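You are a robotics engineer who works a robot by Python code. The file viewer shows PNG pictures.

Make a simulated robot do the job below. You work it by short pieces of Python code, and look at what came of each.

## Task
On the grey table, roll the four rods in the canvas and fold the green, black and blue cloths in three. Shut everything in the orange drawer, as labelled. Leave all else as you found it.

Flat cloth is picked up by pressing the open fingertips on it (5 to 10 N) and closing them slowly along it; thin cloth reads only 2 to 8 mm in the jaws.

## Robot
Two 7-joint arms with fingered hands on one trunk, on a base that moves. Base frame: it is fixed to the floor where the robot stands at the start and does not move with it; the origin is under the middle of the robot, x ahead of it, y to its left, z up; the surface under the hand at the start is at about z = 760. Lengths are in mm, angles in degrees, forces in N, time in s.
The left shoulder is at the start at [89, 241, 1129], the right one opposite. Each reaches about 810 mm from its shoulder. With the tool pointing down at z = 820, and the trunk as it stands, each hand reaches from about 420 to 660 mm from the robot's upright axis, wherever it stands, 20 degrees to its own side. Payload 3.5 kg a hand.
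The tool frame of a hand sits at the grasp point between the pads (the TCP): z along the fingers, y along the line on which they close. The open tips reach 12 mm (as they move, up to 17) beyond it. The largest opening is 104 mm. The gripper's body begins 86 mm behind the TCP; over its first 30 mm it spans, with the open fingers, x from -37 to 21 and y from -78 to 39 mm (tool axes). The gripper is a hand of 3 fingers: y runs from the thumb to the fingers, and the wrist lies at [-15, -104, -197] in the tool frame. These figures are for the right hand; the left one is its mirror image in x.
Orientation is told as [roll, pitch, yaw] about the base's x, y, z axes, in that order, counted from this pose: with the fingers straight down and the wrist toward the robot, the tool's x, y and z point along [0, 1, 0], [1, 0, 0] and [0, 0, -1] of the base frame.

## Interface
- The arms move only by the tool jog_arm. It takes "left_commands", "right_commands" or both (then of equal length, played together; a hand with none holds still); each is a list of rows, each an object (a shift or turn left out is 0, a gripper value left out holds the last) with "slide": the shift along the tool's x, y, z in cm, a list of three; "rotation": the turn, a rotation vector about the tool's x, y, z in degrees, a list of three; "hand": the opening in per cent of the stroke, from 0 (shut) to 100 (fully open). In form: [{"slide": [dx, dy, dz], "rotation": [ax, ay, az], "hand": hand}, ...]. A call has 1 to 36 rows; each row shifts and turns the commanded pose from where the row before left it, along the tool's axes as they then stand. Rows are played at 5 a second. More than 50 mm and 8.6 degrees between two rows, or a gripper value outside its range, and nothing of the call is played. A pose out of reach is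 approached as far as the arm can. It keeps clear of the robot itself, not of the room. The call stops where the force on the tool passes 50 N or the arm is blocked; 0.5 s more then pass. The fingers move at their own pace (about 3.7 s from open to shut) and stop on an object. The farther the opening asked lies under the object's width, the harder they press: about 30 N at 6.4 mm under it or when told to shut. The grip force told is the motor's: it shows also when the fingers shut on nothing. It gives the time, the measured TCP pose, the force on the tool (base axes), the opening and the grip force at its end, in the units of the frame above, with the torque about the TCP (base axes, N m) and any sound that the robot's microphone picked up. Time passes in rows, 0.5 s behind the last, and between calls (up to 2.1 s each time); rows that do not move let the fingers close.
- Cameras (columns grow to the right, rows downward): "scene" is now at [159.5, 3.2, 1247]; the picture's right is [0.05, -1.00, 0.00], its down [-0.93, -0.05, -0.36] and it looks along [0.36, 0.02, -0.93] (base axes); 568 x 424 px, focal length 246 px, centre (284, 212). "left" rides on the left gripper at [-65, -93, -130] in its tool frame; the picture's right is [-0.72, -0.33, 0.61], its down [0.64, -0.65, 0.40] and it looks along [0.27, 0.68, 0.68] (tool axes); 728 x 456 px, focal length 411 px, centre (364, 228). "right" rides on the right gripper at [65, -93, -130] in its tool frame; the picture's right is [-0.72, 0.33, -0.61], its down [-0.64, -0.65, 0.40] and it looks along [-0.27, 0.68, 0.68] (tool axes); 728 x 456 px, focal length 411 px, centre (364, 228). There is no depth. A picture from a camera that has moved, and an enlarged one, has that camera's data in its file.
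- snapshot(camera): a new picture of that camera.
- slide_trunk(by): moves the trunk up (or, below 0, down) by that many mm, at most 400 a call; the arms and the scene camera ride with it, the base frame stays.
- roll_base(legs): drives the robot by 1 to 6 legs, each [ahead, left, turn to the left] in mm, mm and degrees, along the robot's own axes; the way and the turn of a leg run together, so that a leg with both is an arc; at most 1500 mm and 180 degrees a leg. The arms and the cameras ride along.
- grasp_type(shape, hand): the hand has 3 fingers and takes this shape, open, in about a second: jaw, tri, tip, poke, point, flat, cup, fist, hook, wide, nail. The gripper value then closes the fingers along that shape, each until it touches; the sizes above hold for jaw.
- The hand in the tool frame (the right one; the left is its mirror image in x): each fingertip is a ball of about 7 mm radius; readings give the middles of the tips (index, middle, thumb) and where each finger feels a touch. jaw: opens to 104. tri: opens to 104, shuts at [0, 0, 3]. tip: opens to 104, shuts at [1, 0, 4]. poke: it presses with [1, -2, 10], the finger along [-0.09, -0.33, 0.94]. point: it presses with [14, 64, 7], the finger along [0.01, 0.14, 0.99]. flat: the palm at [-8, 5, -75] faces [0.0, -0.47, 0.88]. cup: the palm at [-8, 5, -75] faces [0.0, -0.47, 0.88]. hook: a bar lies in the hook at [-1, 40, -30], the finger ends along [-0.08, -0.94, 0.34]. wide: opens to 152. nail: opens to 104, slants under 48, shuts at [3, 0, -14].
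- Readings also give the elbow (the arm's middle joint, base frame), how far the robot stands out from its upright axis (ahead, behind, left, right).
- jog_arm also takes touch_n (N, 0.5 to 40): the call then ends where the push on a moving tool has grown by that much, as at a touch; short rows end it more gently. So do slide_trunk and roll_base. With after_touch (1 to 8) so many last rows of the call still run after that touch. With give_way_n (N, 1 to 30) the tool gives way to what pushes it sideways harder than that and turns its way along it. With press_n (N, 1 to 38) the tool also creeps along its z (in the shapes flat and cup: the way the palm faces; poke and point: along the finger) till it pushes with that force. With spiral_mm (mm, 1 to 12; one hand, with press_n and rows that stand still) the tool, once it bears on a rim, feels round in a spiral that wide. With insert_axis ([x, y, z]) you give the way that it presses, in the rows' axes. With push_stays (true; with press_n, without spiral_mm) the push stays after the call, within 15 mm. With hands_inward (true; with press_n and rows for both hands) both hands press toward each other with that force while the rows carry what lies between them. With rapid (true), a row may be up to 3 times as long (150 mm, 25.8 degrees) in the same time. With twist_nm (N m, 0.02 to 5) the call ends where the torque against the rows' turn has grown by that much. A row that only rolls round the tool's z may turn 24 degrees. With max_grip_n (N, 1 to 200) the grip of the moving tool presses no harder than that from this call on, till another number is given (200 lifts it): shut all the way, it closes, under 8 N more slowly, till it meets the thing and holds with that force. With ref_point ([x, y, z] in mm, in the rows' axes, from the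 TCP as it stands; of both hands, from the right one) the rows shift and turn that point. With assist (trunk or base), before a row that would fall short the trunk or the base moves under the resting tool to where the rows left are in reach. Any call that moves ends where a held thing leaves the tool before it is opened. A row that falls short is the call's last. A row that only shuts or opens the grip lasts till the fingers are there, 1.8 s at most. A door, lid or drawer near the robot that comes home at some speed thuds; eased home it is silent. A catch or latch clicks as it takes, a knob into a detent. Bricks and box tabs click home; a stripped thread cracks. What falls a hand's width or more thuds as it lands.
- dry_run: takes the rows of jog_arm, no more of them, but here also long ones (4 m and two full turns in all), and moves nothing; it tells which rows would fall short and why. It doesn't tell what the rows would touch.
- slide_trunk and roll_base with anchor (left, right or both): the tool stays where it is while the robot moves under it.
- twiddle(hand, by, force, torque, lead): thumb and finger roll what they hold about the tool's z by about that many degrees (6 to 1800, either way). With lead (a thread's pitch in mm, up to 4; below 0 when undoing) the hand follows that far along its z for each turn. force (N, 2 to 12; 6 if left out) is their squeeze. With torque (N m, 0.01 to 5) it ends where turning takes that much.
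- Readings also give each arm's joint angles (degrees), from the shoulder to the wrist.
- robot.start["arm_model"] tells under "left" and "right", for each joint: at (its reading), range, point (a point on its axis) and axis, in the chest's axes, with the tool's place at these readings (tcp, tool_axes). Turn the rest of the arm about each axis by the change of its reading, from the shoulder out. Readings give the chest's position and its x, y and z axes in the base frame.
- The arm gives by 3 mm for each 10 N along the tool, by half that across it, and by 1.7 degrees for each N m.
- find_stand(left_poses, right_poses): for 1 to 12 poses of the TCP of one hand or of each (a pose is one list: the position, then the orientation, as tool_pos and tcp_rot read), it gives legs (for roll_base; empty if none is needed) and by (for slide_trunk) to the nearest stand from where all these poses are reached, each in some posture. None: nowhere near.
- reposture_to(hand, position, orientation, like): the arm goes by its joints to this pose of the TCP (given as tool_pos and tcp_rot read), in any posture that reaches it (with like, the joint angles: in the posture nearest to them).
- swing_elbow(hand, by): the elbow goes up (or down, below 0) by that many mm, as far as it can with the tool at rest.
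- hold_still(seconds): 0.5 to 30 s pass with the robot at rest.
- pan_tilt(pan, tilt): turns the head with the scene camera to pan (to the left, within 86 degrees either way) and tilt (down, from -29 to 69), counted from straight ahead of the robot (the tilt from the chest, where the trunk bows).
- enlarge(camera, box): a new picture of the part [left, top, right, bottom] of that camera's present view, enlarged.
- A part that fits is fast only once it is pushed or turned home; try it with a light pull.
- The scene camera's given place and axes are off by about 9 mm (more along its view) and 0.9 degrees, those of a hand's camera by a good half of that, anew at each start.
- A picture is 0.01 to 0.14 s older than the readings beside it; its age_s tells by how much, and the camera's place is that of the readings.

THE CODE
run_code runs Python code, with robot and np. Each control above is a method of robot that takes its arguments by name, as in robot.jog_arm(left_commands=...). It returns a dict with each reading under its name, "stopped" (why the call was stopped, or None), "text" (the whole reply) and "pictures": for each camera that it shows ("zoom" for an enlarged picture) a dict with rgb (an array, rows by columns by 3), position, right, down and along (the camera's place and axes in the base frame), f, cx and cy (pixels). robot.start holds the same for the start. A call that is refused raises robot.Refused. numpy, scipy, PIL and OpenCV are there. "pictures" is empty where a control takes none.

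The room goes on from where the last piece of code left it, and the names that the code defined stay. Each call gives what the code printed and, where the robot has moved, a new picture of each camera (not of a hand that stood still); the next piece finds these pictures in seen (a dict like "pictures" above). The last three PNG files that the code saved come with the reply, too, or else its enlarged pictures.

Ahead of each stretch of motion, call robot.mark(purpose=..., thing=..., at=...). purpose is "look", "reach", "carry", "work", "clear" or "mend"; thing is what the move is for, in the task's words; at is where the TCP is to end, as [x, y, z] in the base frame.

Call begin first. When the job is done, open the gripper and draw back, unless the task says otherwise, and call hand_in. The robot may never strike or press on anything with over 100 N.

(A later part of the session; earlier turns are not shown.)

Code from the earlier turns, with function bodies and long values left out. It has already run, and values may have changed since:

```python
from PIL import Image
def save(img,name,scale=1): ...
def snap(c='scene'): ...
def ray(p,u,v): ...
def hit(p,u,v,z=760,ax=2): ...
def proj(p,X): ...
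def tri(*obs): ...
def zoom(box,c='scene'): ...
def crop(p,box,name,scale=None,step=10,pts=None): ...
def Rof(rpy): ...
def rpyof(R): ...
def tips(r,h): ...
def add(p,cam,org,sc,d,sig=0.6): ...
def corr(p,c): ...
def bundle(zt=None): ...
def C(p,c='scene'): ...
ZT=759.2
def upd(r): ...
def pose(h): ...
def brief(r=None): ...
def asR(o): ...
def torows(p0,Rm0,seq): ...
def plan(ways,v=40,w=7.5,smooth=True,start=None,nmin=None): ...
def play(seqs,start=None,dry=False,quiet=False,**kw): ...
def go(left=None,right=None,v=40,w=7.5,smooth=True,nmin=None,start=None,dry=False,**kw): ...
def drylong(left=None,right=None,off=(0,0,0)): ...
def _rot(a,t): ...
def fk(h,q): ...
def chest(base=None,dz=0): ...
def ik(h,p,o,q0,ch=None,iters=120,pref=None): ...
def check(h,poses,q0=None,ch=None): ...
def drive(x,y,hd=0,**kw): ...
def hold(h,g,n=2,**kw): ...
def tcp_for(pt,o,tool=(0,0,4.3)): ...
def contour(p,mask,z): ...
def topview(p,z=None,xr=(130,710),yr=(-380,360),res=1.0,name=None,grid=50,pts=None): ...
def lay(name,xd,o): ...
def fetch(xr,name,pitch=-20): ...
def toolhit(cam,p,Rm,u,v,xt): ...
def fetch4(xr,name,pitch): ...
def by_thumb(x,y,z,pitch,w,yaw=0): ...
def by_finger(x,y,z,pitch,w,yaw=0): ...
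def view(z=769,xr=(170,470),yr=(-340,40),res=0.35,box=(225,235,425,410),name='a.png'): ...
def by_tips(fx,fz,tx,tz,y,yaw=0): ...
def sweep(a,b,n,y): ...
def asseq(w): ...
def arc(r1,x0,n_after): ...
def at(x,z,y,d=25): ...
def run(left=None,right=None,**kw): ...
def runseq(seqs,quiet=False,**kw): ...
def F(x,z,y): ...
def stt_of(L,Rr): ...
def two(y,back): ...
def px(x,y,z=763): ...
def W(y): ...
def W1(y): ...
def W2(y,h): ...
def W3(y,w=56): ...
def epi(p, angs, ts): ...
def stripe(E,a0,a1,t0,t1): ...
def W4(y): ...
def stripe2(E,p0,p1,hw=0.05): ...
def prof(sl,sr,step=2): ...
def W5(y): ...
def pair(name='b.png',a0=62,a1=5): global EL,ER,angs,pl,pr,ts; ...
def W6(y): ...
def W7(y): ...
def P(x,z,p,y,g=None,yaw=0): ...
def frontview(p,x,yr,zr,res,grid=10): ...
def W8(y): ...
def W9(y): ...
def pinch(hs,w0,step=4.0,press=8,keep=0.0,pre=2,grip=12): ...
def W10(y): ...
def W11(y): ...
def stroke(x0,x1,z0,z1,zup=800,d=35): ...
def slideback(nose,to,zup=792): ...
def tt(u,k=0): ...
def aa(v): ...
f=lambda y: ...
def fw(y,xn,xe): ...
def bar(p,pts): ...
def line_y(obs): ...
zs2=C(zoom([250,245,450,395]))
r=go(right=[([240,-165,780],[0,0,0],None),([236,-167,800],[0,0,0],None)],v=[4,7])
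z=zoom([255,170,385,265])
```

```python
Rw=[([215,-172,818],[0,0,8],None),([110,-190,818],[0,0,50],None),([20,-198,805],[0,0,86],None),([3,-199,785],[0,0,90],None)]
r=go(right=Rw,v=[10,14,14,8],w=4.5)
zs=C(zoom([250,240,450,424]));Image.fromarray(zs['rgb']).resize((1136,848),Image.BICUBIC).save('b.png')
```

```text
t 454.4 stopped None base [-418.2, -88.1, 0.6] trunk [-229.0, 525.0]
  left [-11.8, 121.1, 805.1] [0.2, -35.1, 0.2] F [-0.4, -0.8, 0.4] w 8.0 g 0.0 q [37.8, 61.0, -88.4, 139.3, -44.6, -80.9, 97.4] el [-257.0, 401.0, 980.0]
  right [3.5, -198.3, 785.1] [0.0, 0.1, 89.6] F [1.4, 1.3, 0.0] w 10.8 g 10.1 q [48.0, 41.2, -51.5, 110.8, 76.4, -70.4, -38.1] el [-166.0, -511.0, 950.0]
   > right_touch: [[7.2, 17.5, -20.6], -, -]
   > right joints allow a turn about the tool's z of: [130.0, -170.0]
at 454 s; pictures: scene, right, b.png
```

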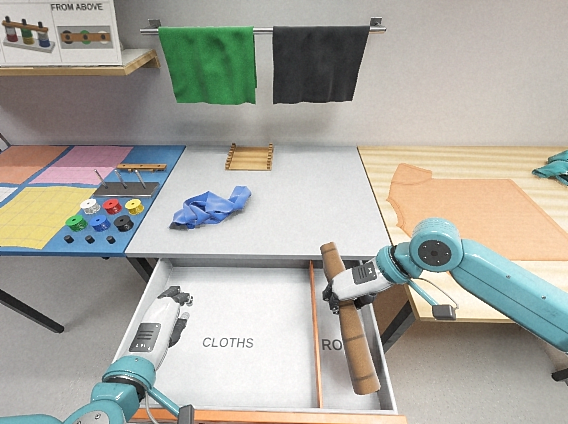

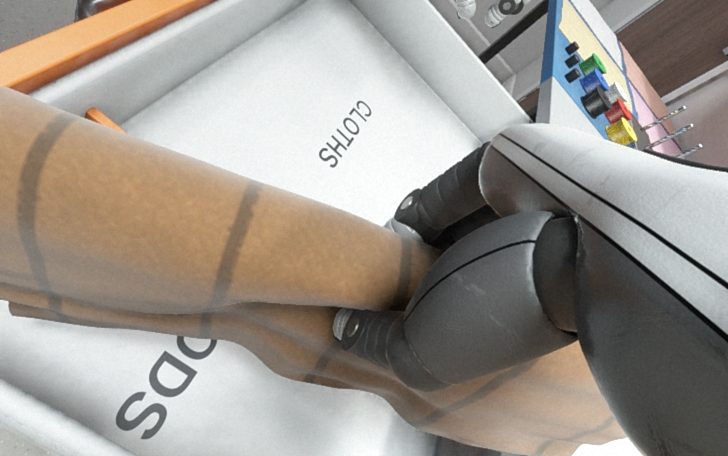

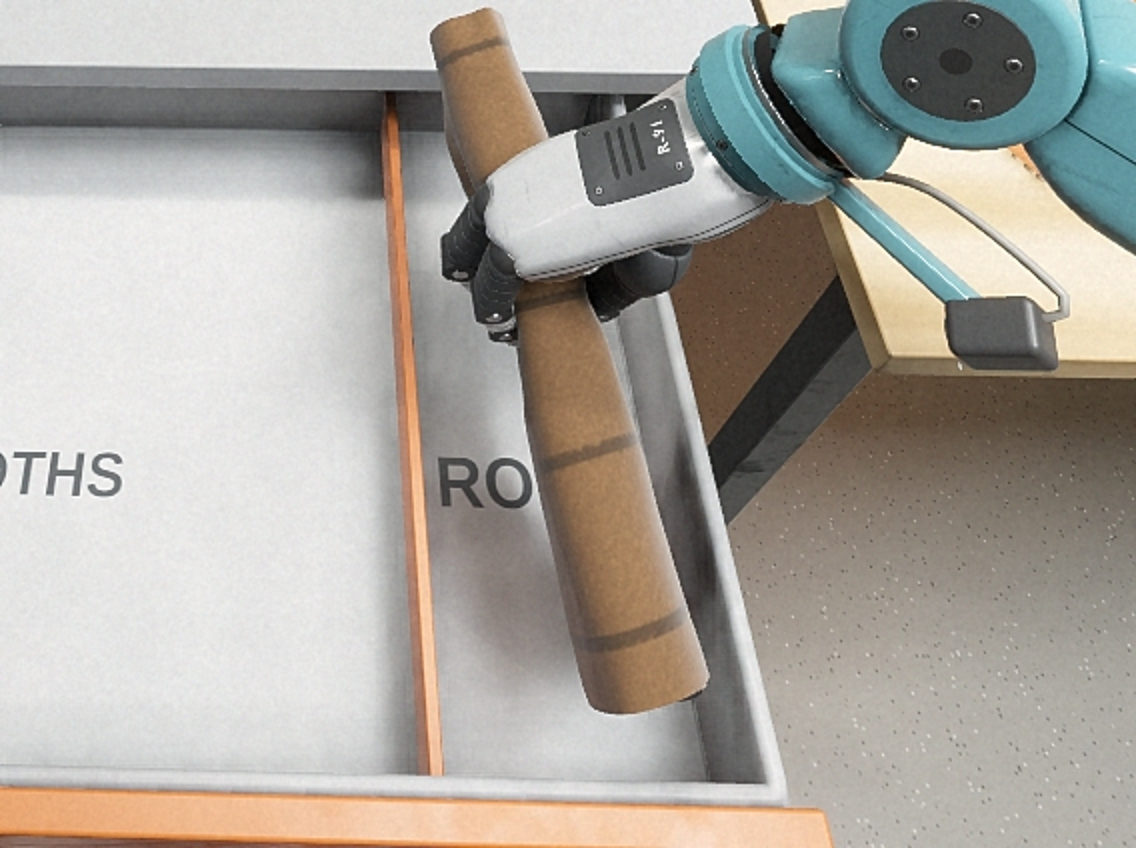

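```python
print(r['text'])
lc=snap('left');Image.fromarray(lc['rgb']).resize((1456,912),Image.BICUBIC).point(lambda v:int(255*(v/255)**0.7)).save('a.png')
for z in (785,800,815):
    print(z,np.round(hit(zs,462/2,12/2,z)),np.round(hit(zs,645/2,705/2,z)))
rc2=C(snap('right'),'right')
```

```text
t: 454.4
left_tool_pos: [-11.8, 121.1, 805.1]
left_tcp_rot: [0.2, -35.1, 0.2]
left_ft_force: [-0.4, -0.8, 0.4]
left_wrist_torque: [0.09, 0.06, 0.13]
left_width: 8.0
left_grip_force: 0.0
left_shape: jaw
left_fingertips: [[-6.3, 12.0, 4.4], [11.1, 11.9, 4.0], [1.2, -13.4, 2.4]]
left_joint angles: [37.8, 61.0, -88.4, 139.3, -44.6, -80.9, 97.4]
left_elbow: [-257.0, 401.0, 980.0]
right_tool_pos: [3.5, -198.3, 785.1]
right_tcp_rot: [0.0, 0.1, 89.6]
right_ft_force: [1.4, 1.3, 0.0]
right_wrist_torque: [-0.35, 0.03, 0.17]
right_width: 10.8
right_grip_force: 10.1
right_shape: jaw
right_fingertips: [[5.4, 12.1, 4.3], [-11.2, 10.8, 2.6], [0.1, -6.9, 0.6]]
right_touch: [[7.2, 17.5, -20.6], -, -]
right_joint angles: [48.0, 41.2, -51.5, 110.8, 76.4, -70.4, -38.1]
right_elbow: [-166.0, -511.0, 950.0]
right joints allow a turn about the tool's z of: [130.0, -170.0]
trunk travel left (down, up): [-229.0, 525.0]
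robot x, y, heading: [-418.2, -88.1, 0.6]
stands out: [480.0, 240.0, 550.0, 500.0]
chest position: [-349.2, -90.4, 1135.8]
chest axes: [[0.9816, 0.0095, -0.1907], [-0.0096, 1.0, 0.0], [0.1907, 0.0018, 0.9817]]
head pan, tilt: [0.1, 45.0]
785 [ 174. -179.  785.] [-137. -211.  785.]
800 [ 162. -176.  800.] [-139. -207.  800.]
815 [ 150. -173.  815.] [-142. -203.  815.]
at 457 s; pictures: a.png
```

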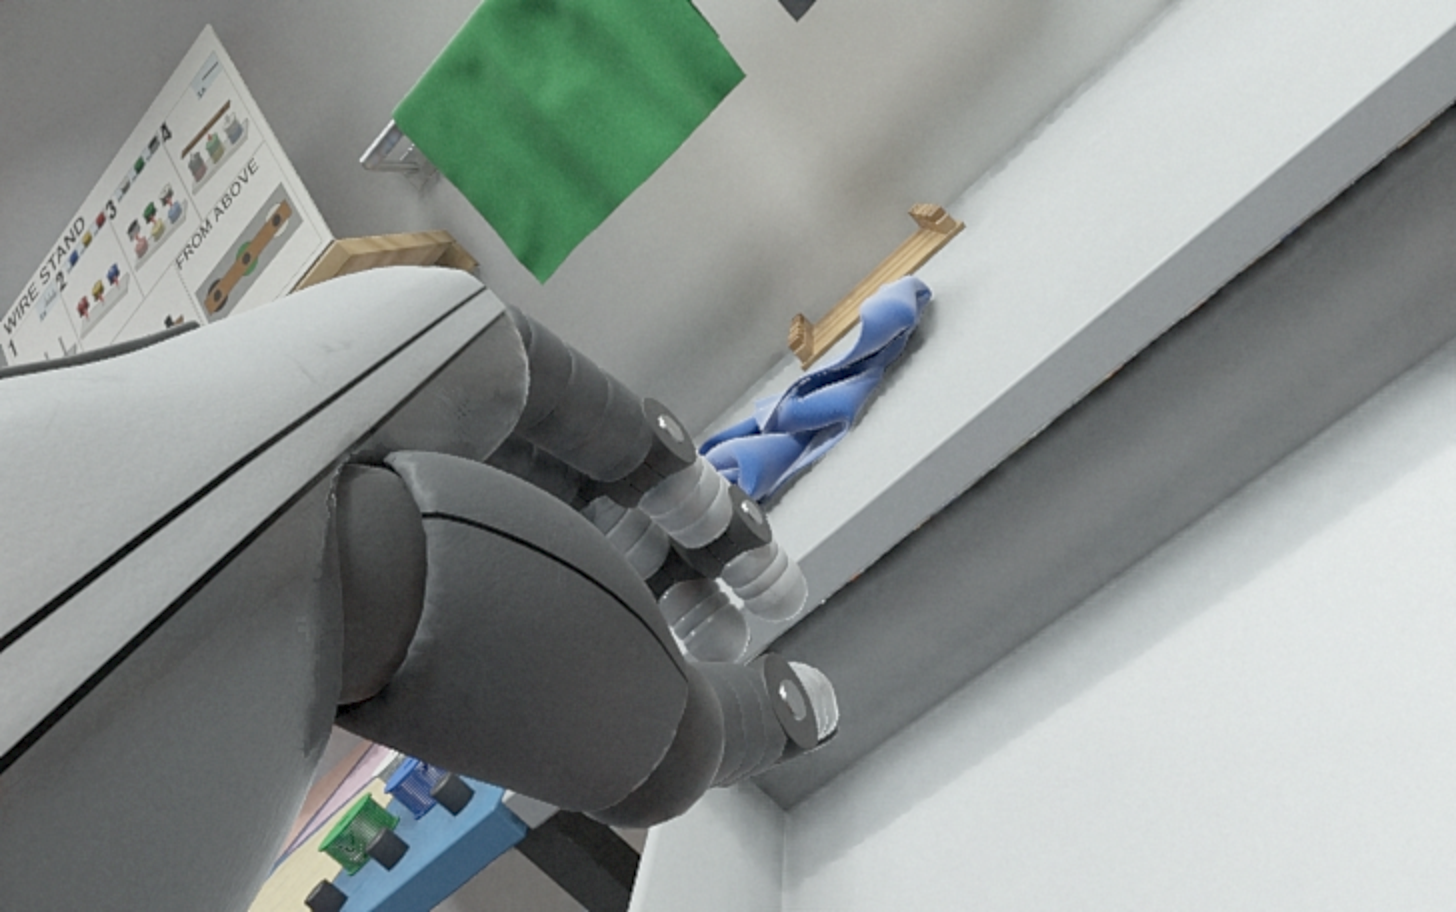

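```python
for (u,v),tx in zip([(630,634),(588,452),(553,298),(472,47)],[113,54,-3,-122]):
    print(tx,np.round(hit(zs,u/2,v/2,3.5-tx,0)))
print('ends',np.round(hit(zs,648/2,708/2,3.5-135,0)),np.round(hit(zs,462/2,12/2,3.5+138,0)))
for (u,v),(a,b) in [((630,634),(28,200)),((588,452),(240,215)),((553,298),(405,250))]:
    print(tri((zs,u/2,v/2),(rc2,a,b)))
print('front inner top',np.round(hit(zs,600/2,783/2,725)),np.round(hit(zs,600/2,803/2,725)),'edge',np.round(hit(zs,300/2,66/2,ZT)))
print('tail',[np.round(hit(rc2,u,v,-215,1)) for u,v in[(10,315),(230,340),(300,385),(380,395),(450,440),(610,440)]])
```

```text
113 [-110. -218.  755.]
54 [ -50. -208.  779.]
-3 [   6. -200.  797.]
-122 [ 126. -175.  819.]
ends [-132. -222.  745.] [ 142. -171.  826.]
(array([-110.8, -221.3,  749.8]), [array([3. , 3.6]), array([11.1,  1.2])])
(array([ -56.5, -204.1,  795. ]), [array([0.3, 0.9]), array([1.9, 0.6])])
(array([  -7.3, -192.9,  824.1]), [array([-0. ,  1.8]), array([3.7, 2. ])])
front inner top [-152. -204.  725.] [-158. -203.  725.] edge [155. -90. 759.]
tail [array([-122., -215.,  548.]), array([ -23., -215.,  730.]), array([  17., -215.,  733.]), array([  35., -215.,  772.]), array([  73., -215.,  777.]), array([  80., -215.,  843.])]
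at 457 s; pictures: none, as the robot has not moved
```

```python
Rw=[([0,-196,755],[0,3,83],None),([0,-191,722],[0,6,80],None)]
r=go(right=Rw,v=[9,9],w=3)
zs=C(zoom([250,240,450,424]));Image.fromarray(zs['rgb']).resize((1136,848),Image.BICUBIC).save('b.png')
```

```text
t 461.4 stopped None base [-418.2, -88.1, 0.6] trunk [-229.0, 525.0]
  left [-11.8, 121.1, 805.1] [0.2, -35.1, 0.2] F [-0.2, -1.1, 0.2] w 8.0 g 0.2 q [37.8, 61.0, -88.4, 139.3, -44.6, -80.9, 97.4] el [-257.0, 401.0, 979.0]
  right [0.3, -191.0, 721.9] [0.0, 6.0, 80.0] F [1.4, 1.3, -0.5] w 10.8 g 10.0 q [43.4, 37.3, -56.2, 107.6, 60.7, -66.6, -27.0] el [-176.0, -493.0, 926.0]
   > right_touch: [[6.9, 17.7, -20.6], -, -]
   > right joints allow a turn about the tool's z of: [130.0, -170.0]
at 461 s; pictures: scene, right, b.png
```

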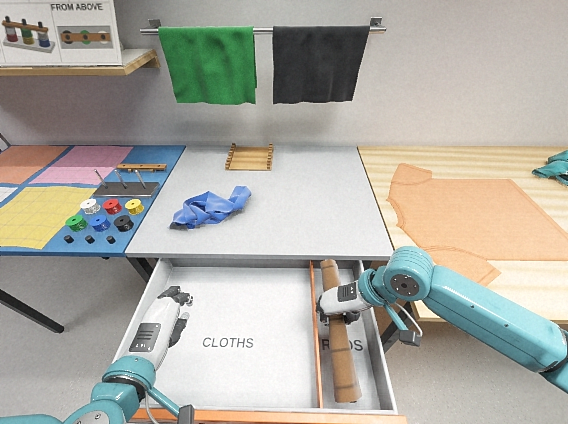

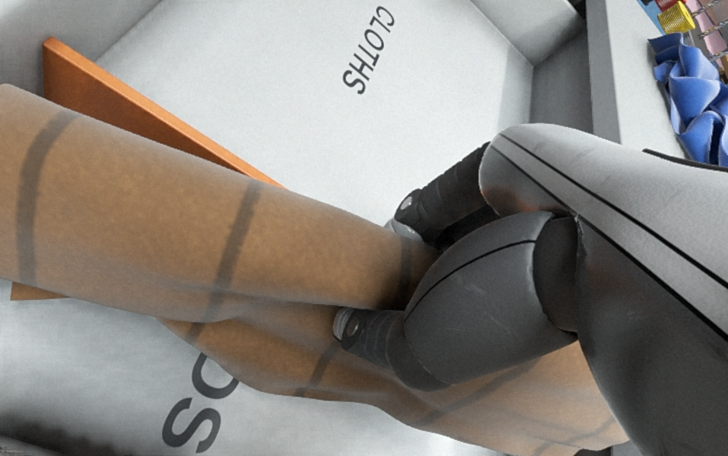

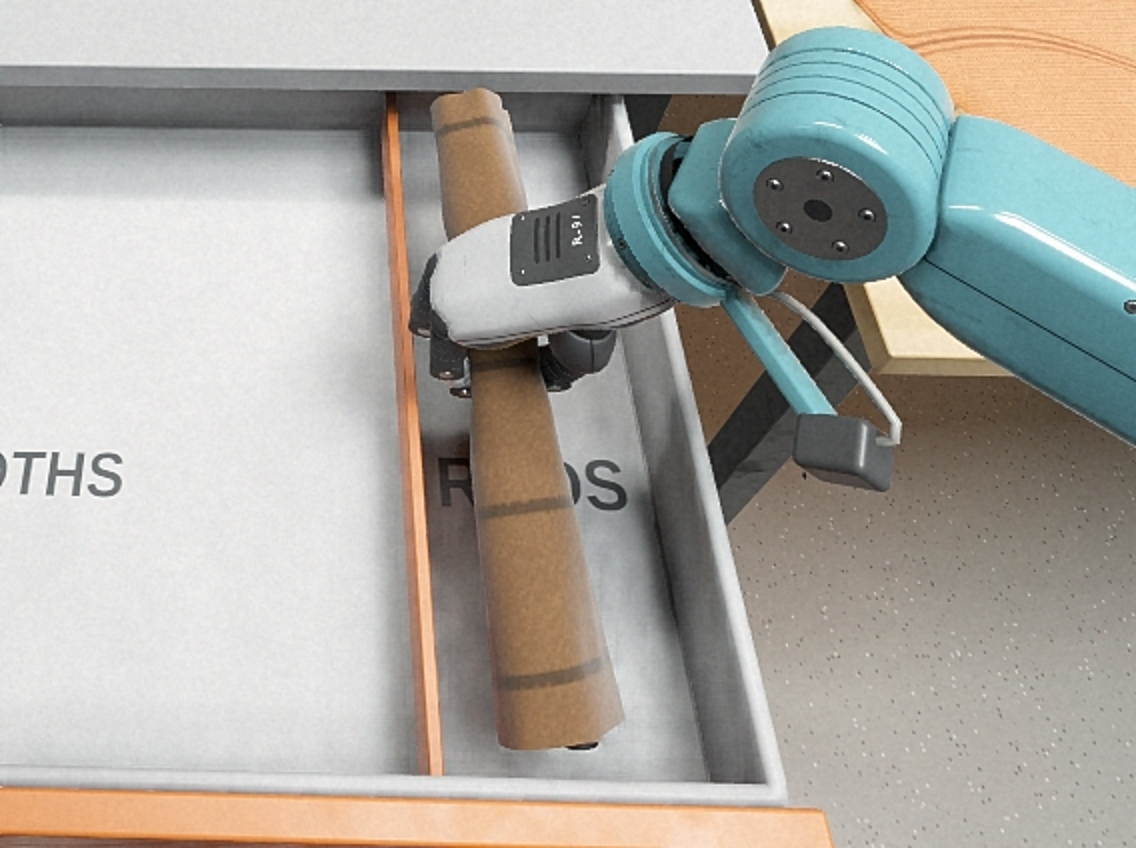

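```python
z=zoom([322,372,382,417]);Image.fromarray(z['rgb']).resize((1136,848),Image.BICUBIC).point(lambda v:int(255*(v/255)**0.8)).save('b.png')
```

```text
at 464 s; pictures: b.png
```

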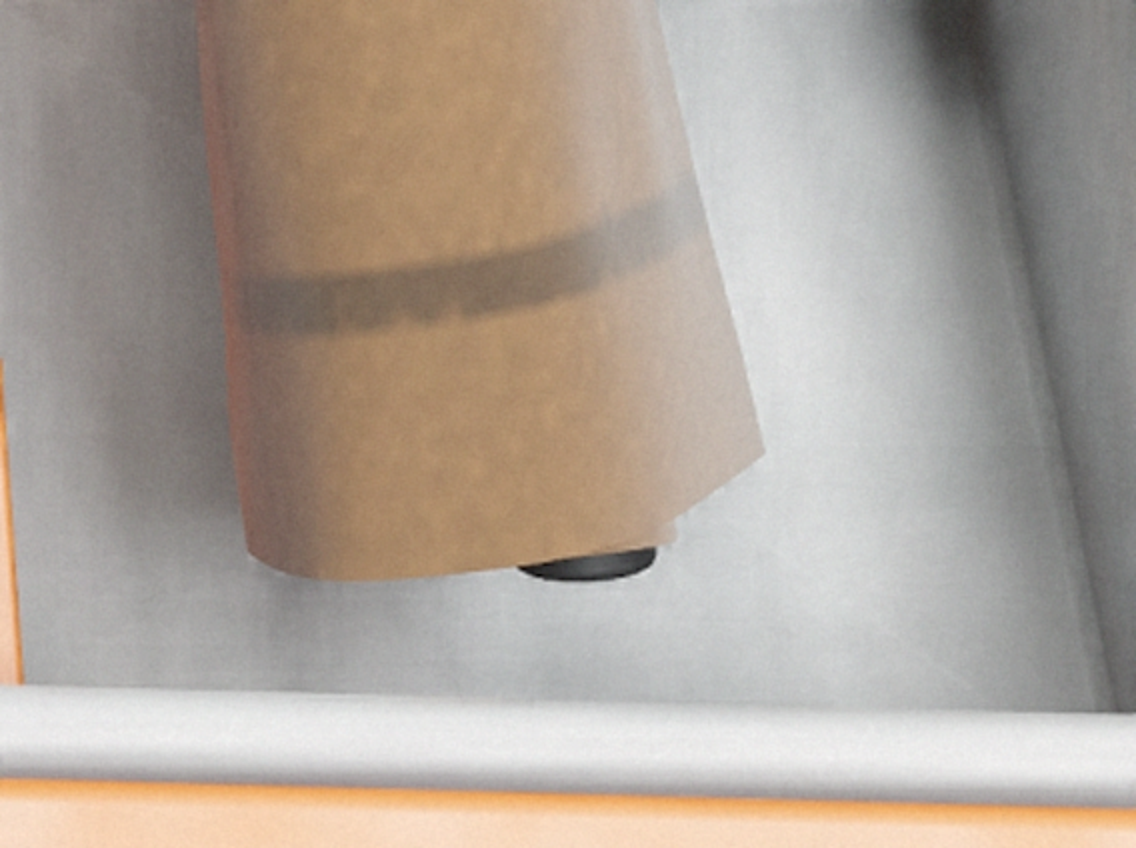

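```python
Rw=[([0,-192,700],[0,7,81],None),([0,-205,672],[0,7,84],None),([0,-207,660],[0,7,85],None)]
r=go(right=Rw,v=[7,6,3],w=3,touch_n=5)
zs=C(zoom([250,240,450,424]));Image.fromarray(zs['rgb']).resize((1136,848),Image.BICUBIC).save('b.png')
z=zoom([322,372,382,417]);Image.fromarray(z['rgb']).resize((1136,848),Image.BICUBIC).point(lambda v:int(255*(v/255)**0.8)).save('c.png')
```

```text
t 468.7 stopped stopped in row 11 (right hand): the force on the tool changed by as much as was asked; the commanded pose now lies on the row's line, as far along as the tool got base [-418.3, -88.1, 0.6] trunk [-230.0, 524.0]
  left [-12.0, 121.1, 805.1] [0.2, -35.1, 0.2] F [0.0, -1.7, 0.8] w 8.0 g 0.0 q [37.7, 61.0, -88.4, 139.3, -44.6, -80.9, 97.4] el [-257.0, 401.0, 979.0]
  right [0.2, -203.9, 673.8] [-0.2, 6.9, 84.2] F [0.3, 0.9, 0.5] w 11.0 g 10.1 q [41.5, 36.4, -58.4, 99.3, 62.4, -62.0, -37.9] el [-182.0, -488.0, 918.0]
   > right_touch: [[5.7, 17.3, -21.4], -, -]
   > right joints allow a turn about the tool's z of: [130.0, -160.0]
   > stopped in row 11 (right hand): the force on the tool changed by as much as was asked; the commanded pose now lies on the row's line, as far along as the tool got
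at 469 s; pictures: scene, right, b.png, c.png
```

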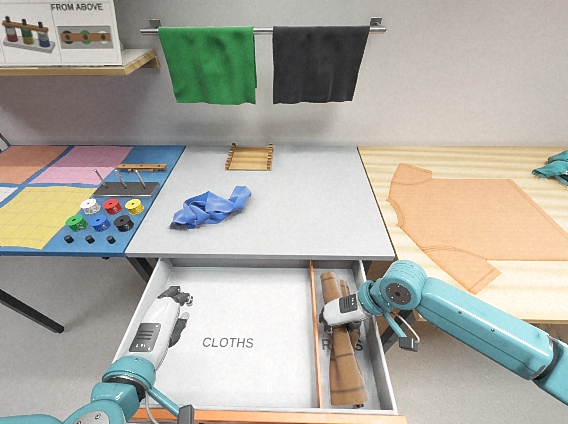

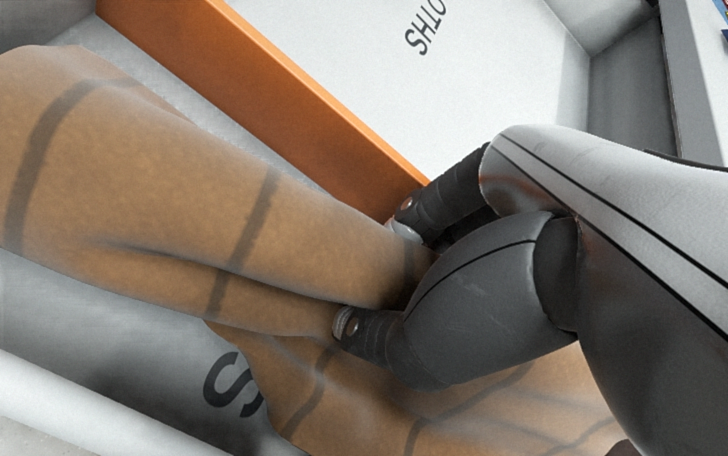

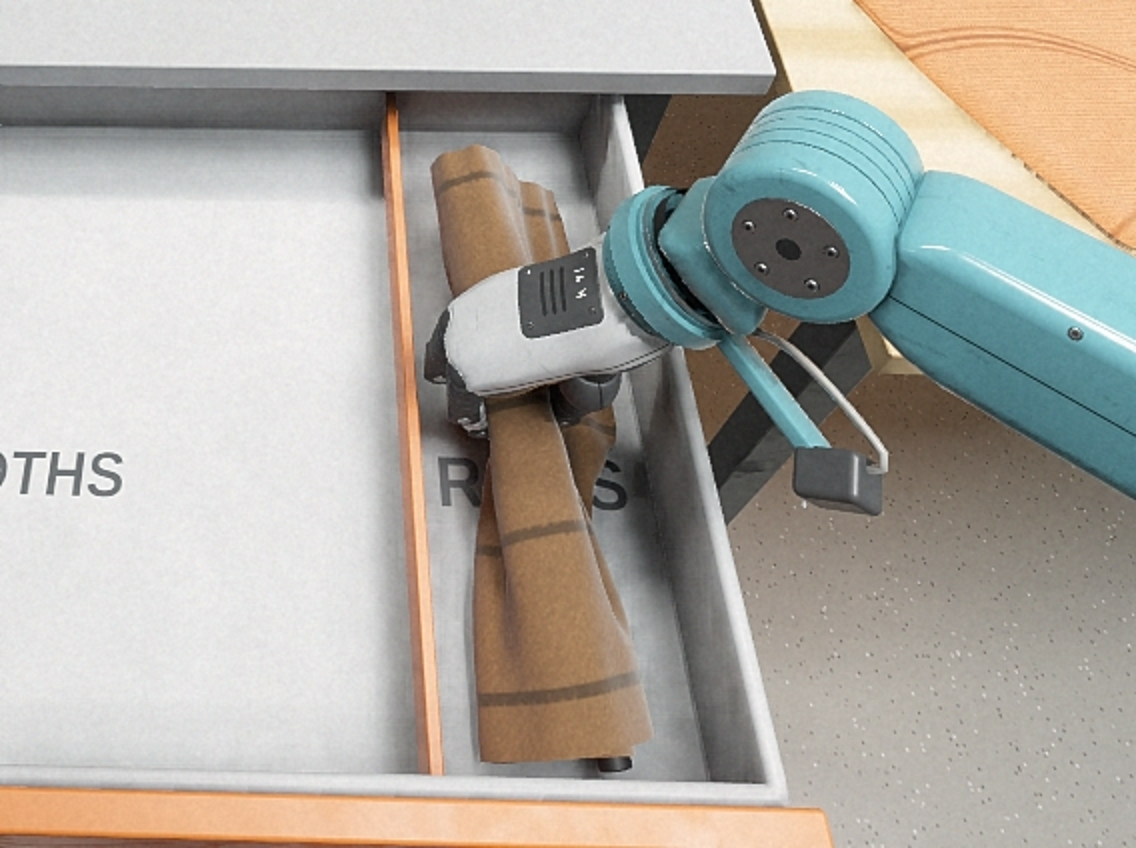

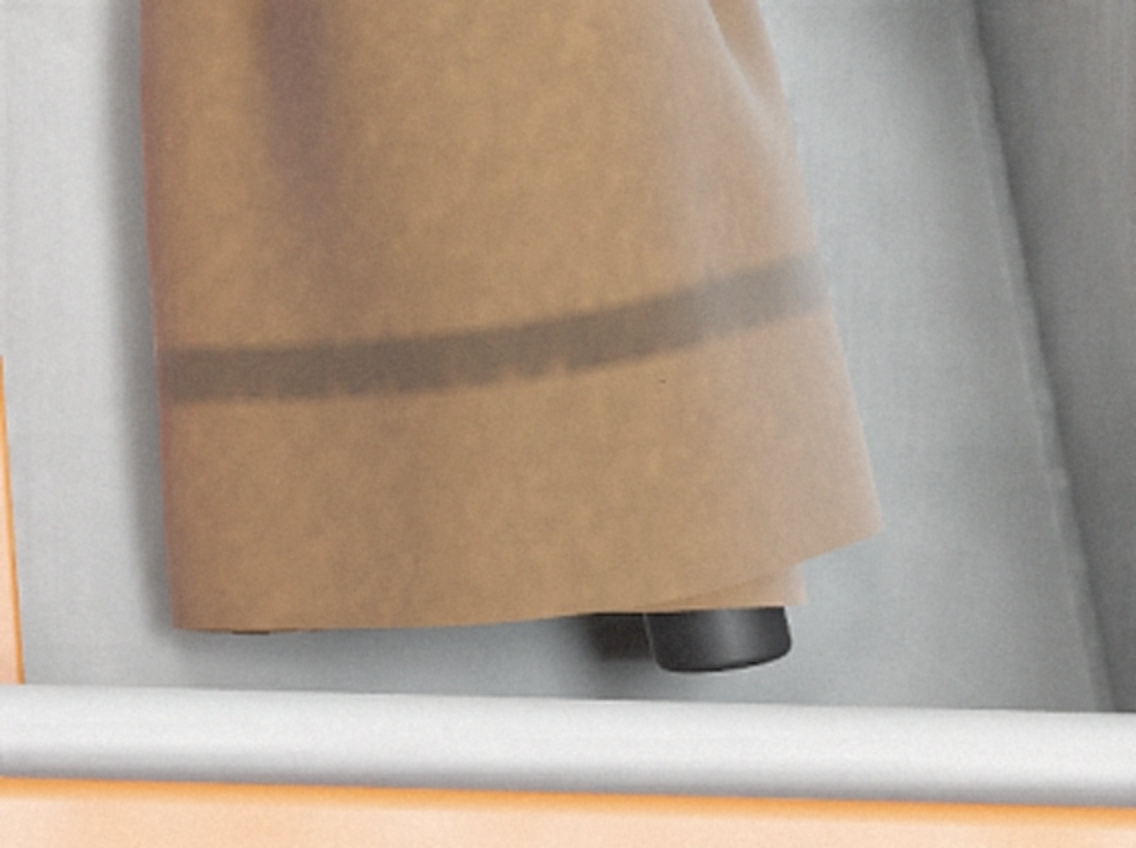

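```python
robot.mark(purpose='mend',thing='canvas roll',at=[-8,-212,670])
Rw=[([-1,-198,692],[5,-3,84],None),([-3,-186,716],[12,-26,84],None)]
r=go(right=Rw,v=[7,7],w=4)
zs=C(zoom([250,240,450,424]));Image.fromarray(zs['rgb']).resize((1136,848),Image.BICUBIC).save('b.png')
```

```text
t 471.3 stopped None base [-418.2, -88.1, 0.6] trunk [-230.0, 524.0]
  left [-11.9, 121.0, 805.1] [0.2, -35.1, 0.2] F [-0.3, -1.5, 0.9] w 8.0 g 0.0 q [37.8, 61.0, -88.4, 139.3, -44.6, -80.9, 97.4] el [-257.0, 401.0, 980.0]
  right [-3.3, -187.4, 715.5] [12.2, -25.9, 84.1] F [0.6, 1.8, -2.5] w 10.8 g 10.0 q [33.3, 35.9, -42.4, 85.1, 106.6, -63.4, -74.3] el [-209.0, -491.0, 903.0]
   > right_touch: [[6.1, 17.5, -20.8], -, -]
   > right joints allow a turn about the tool's z of: [150.0, -120.0]
at 471 s; pictures: scene, right, b.png
```

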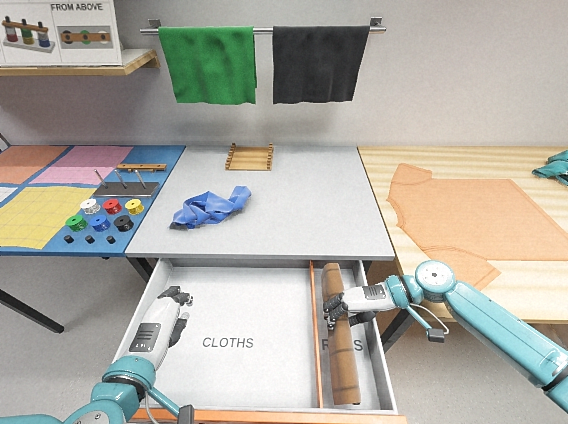

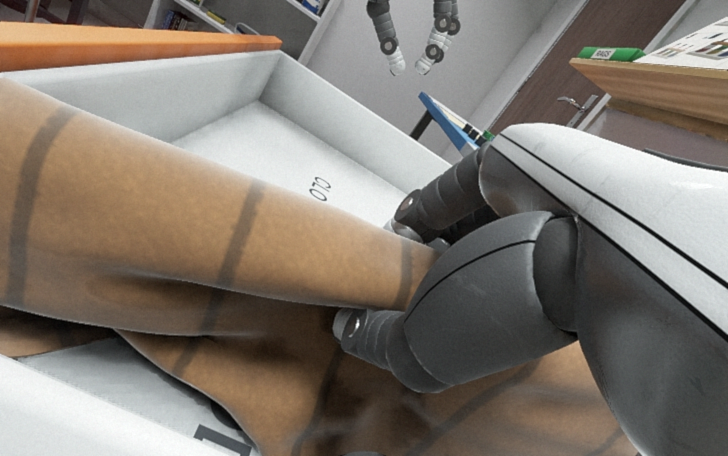

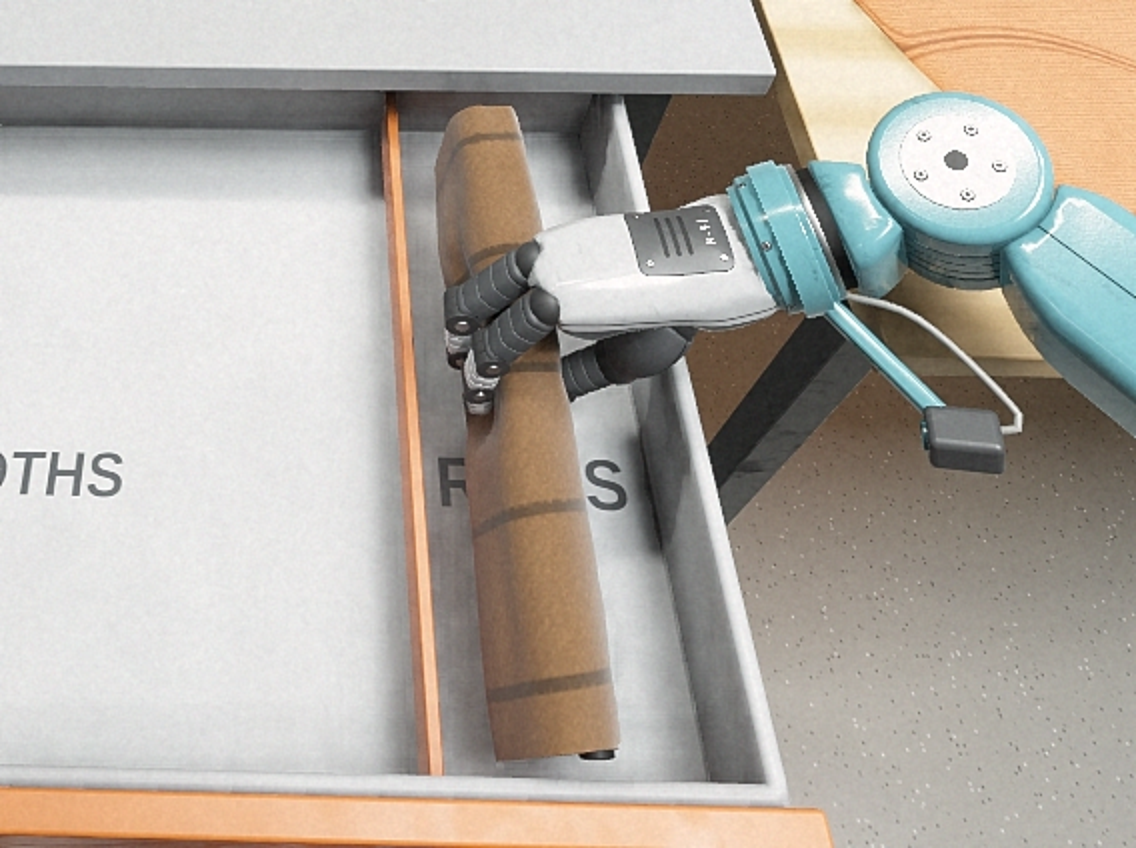

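```python
rc3=C(seen['right'],'right') if 'right' in seen else C(snap('right'),'right')
print(rc3['position'])
for uv in[(172,371),(262,452),(118,332),(292,452),(405,452),(10,357)]:
    print(uv,[np.round(hit(rc3,*uv,z)) for z in(652,665,680,695)])
Image.fromarray(rc3['rgb']).crop((0,228,600,456)).resize((1500,570),Image.BICUBIC).point(lambda v:int(255*(v/255)**0.6)).save('a.png')
```

```text
[ -54.  -325.2  801.3]
(172, 371) [array([ -55., -195.,  652.]), array([ -55., -206.,  665.]), array([ -55., -220.,  680.]), array([ -54., -233.,  695.])]
(262, 452) [array([  -8., -212.,  652.]), array([ -12., -222.,  665.]), array([ -17., -233.,  680.]), array([ -21., -245.,  695.])]
(118, 332) [array([ -82., -189.,  652.]), array([ -79., -201.,  665.]), array([ -76., -214.,  680.]), array([ -74., -228.,  695.])]
(292, 452) [array([   5., -207.,  652.]), array([  -0., -217.,  665.]), array([  -6., -229.,  680.]), array([ -12., -241.,  695.])]
(405, 452) [array([  65., -181.,  652.]), array([  55., -194.,  665.]), array([  43., -208.,  680.]), array([  31., -223.,  695.])]
(10, 357) [array([-103., -217.,  652.]), array([ -99., -227.,  665.]), array([ -94., -237.,  680.]), array([ -89., -248.,  695.])]
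at 471 s; pictures: a.png
```

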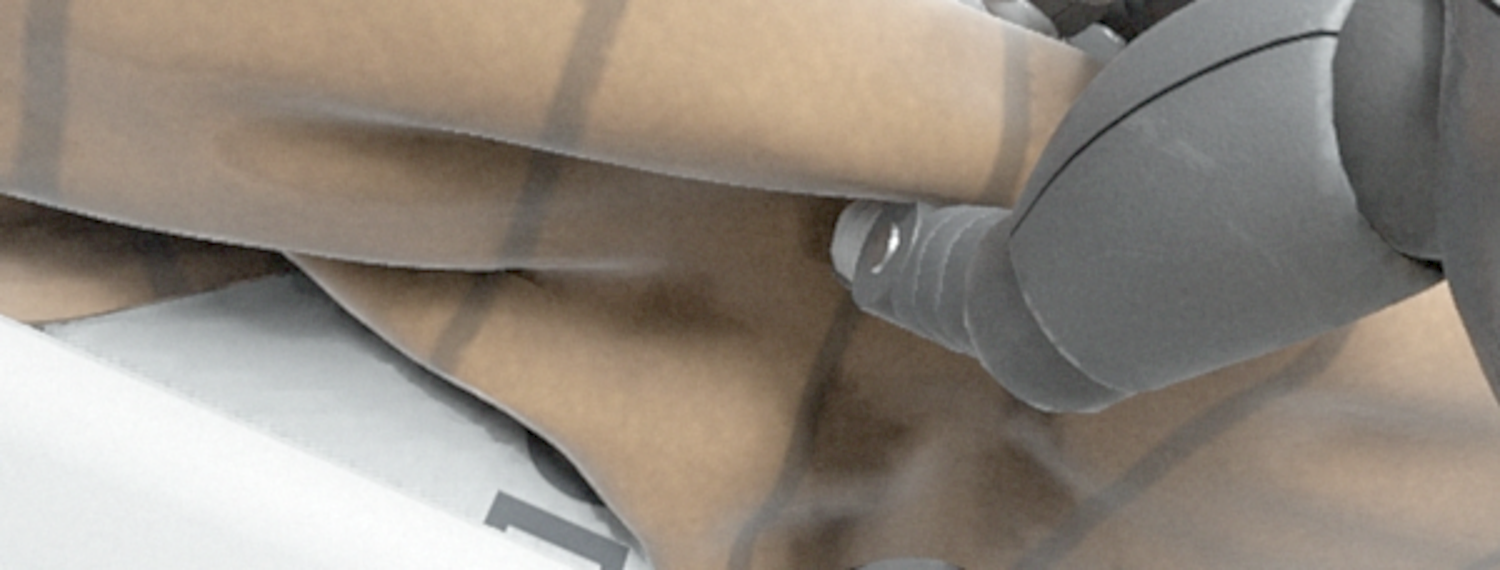

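```python
Rw=[([-3,-178,735],[14,-30,84],None),([-3,-172,748],[15,-34,84],None)]
r=go(right=Rw,v=[7,7],w=4)
zs=C(zoom([250,240,450,424]));Image.fromarray(zs['rgb']).resize((1136,848),Image.BICUBIC).save('b.png')
rc3=C(snap('right'),'right');print(rc3['position'])
Image.fromarray(rc3['rgb']).resize((1456,912),Image.BICUBIC).point(lambda v:int(255*(v/255)**0.6)).save('a.png')
```

```text
t 475.4 stopped None base [-418.2, -88.1, 0.6] trunk [-230.0, 524.0]
  left [-11.8, 121.1, 805.1] [0.2, -35.1, 0.2] F [-0.4, -1.4, 0.7] w 8.0 g 0.1 q [37.8, 61.0, -88.4, 139.3, -44.6, -80.9, 97.4] el [-257.0, 401.0, 980.0]
  right [-3.3, -171.7, 747.6] [15.1, -34.0, 83.9] F [0.5, 2.2, -2.4] w 10.8 g 10.2 q [32.9, 33.8, -39.1, 83.9, 113.5, -67.3, -76.9] el [-208.0, -482.0, 898.0]
   > right_touch: [[6.0, 16.6, -20.3], -, -]
   > right joints allow a turn about the tool's z of: [40.0, -120.0]
[ -48.9 -321.3  812.9]
at 476 s; pictures: scene, right, b.png, a.png
```

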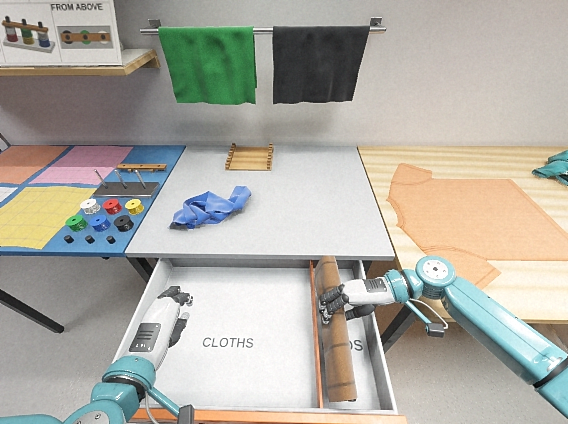

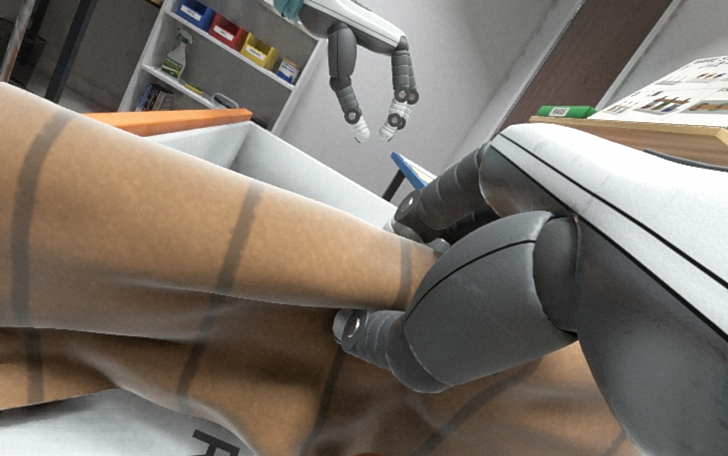

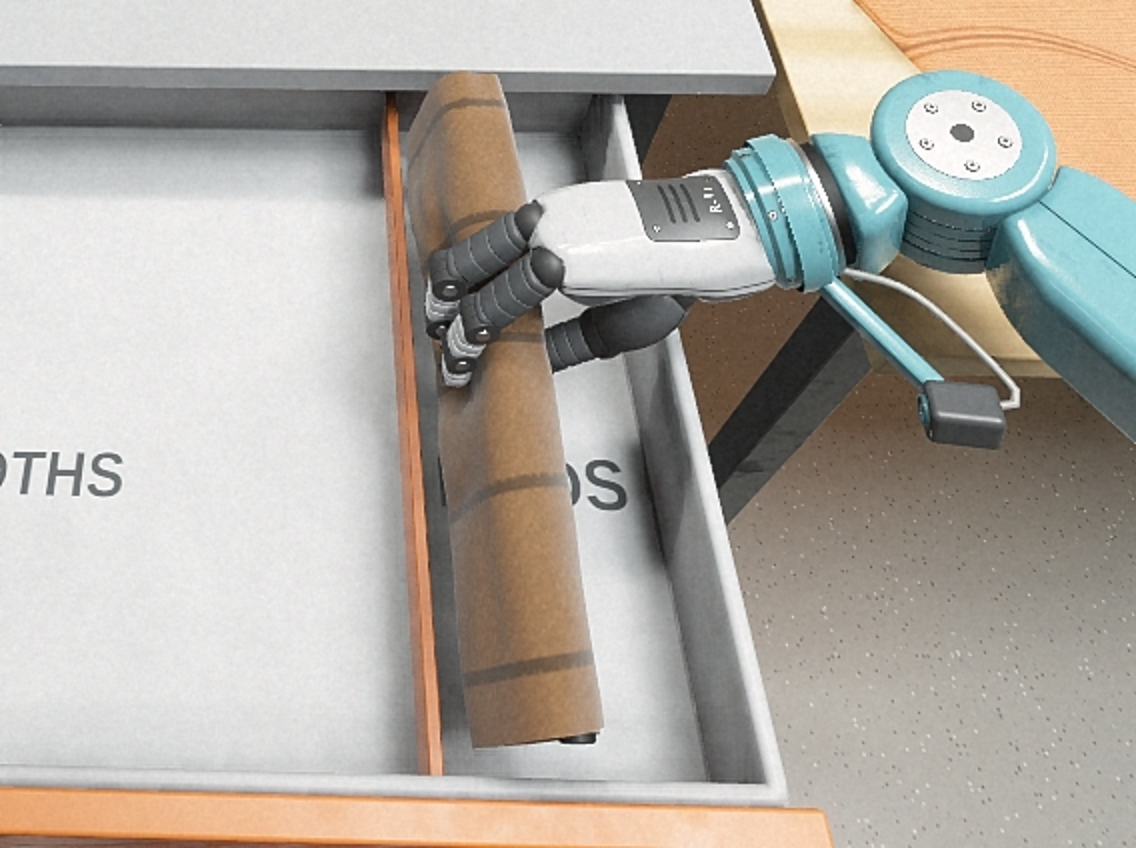

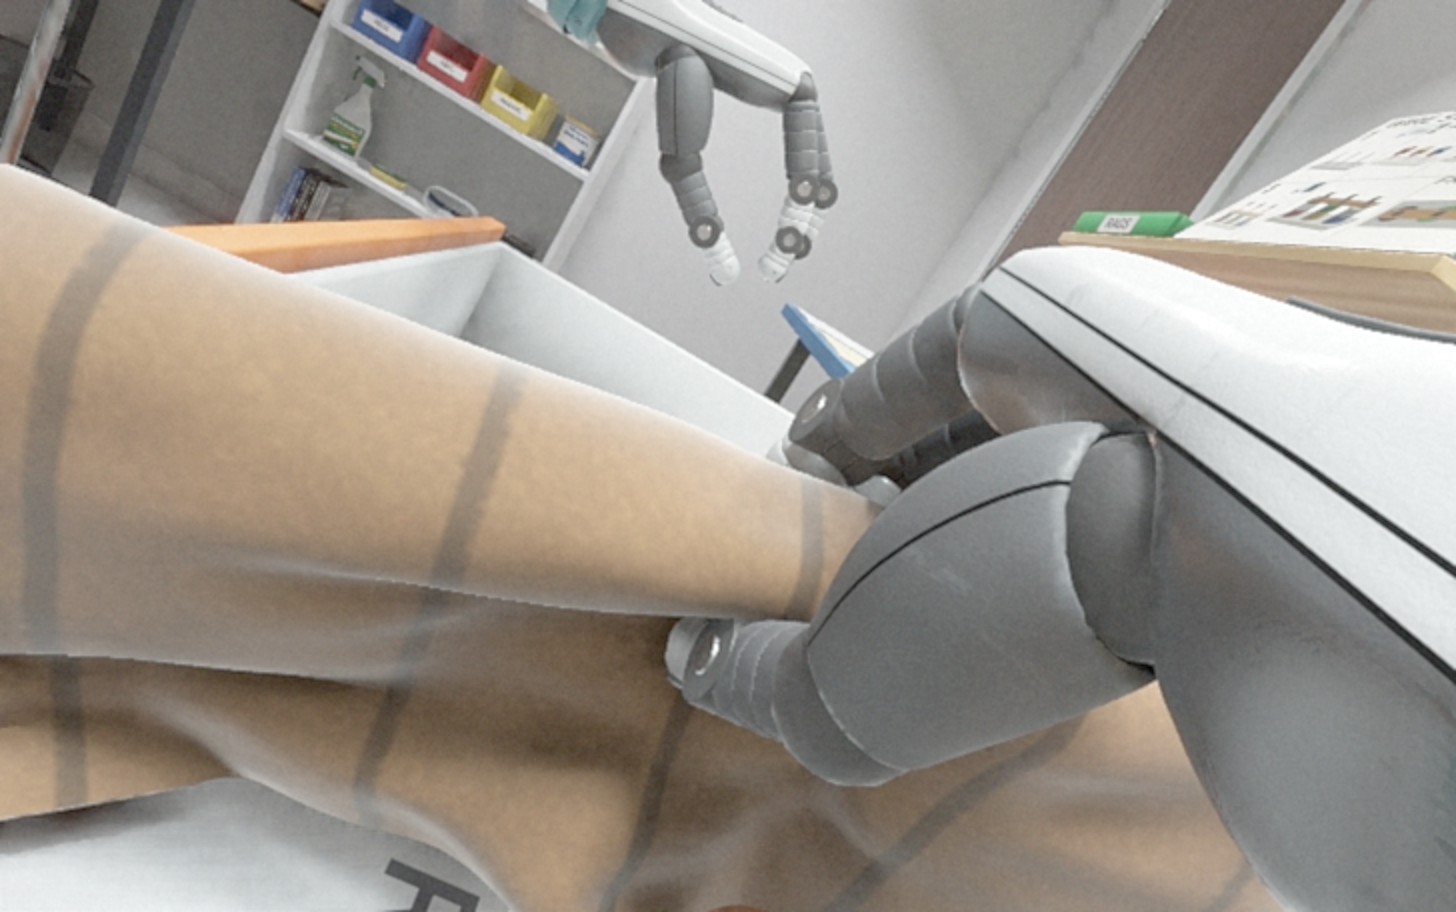

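```python
Rw=[([-3,-171,719],[14,-34,84],None),([-3,-200,714],[13,-30,84],None),([-5,-213,700],[10,-14,84],None)]
r=go(right=Rw,v=[8,6,6],w=4,smooth=False)
zs=C(zoom([250,240,450,424]));Image.fromarray(zs['rgb']).resize((1136,848),Image.BICUBIC).save('b.png')
rc3=C(snap('right'),'right');print(rc3['position'])
Image.fromarray(rc3['rgb']).resize((1456,912),Image.BICUBIC).point(lambda v:int(255*(v/255)**0.6)).save('a.png')
```

```text
t 481.3 stopped None base [-418.2, -88.1, 0.6] trunk [-230.0, 524.0]
  left [-11.8, 121.1, 805.0] [0.2, -35.1, 0.2] F [-0.3, -1.3, 0.3] w 8.0 g 0.1 q [37.8, 61.0, -88.4, 139.3, -44.6, -80.9, 97.4] el [-257.0, 401.0, 979.0]
  right [-4.5, -212.3, 699.1] [10.1, -13.9, 84.2] F [0.2, 1.4, -1.7] w 10.8 g 10.2 q [35.9, 39.7, -47.2, 90.3, 95.5, -61.0, -63.6] el [-204.0, -506.0, 918.0]
   > right_touch: [[6.4, 17.1, -20.4], -, -]
   > right joints allow a turn about the tool's z of: [150.0, -140.0]
[ -58.5 -329.2  811.6]
at 482 s; pictures: scene, right, b.png, a.png
```

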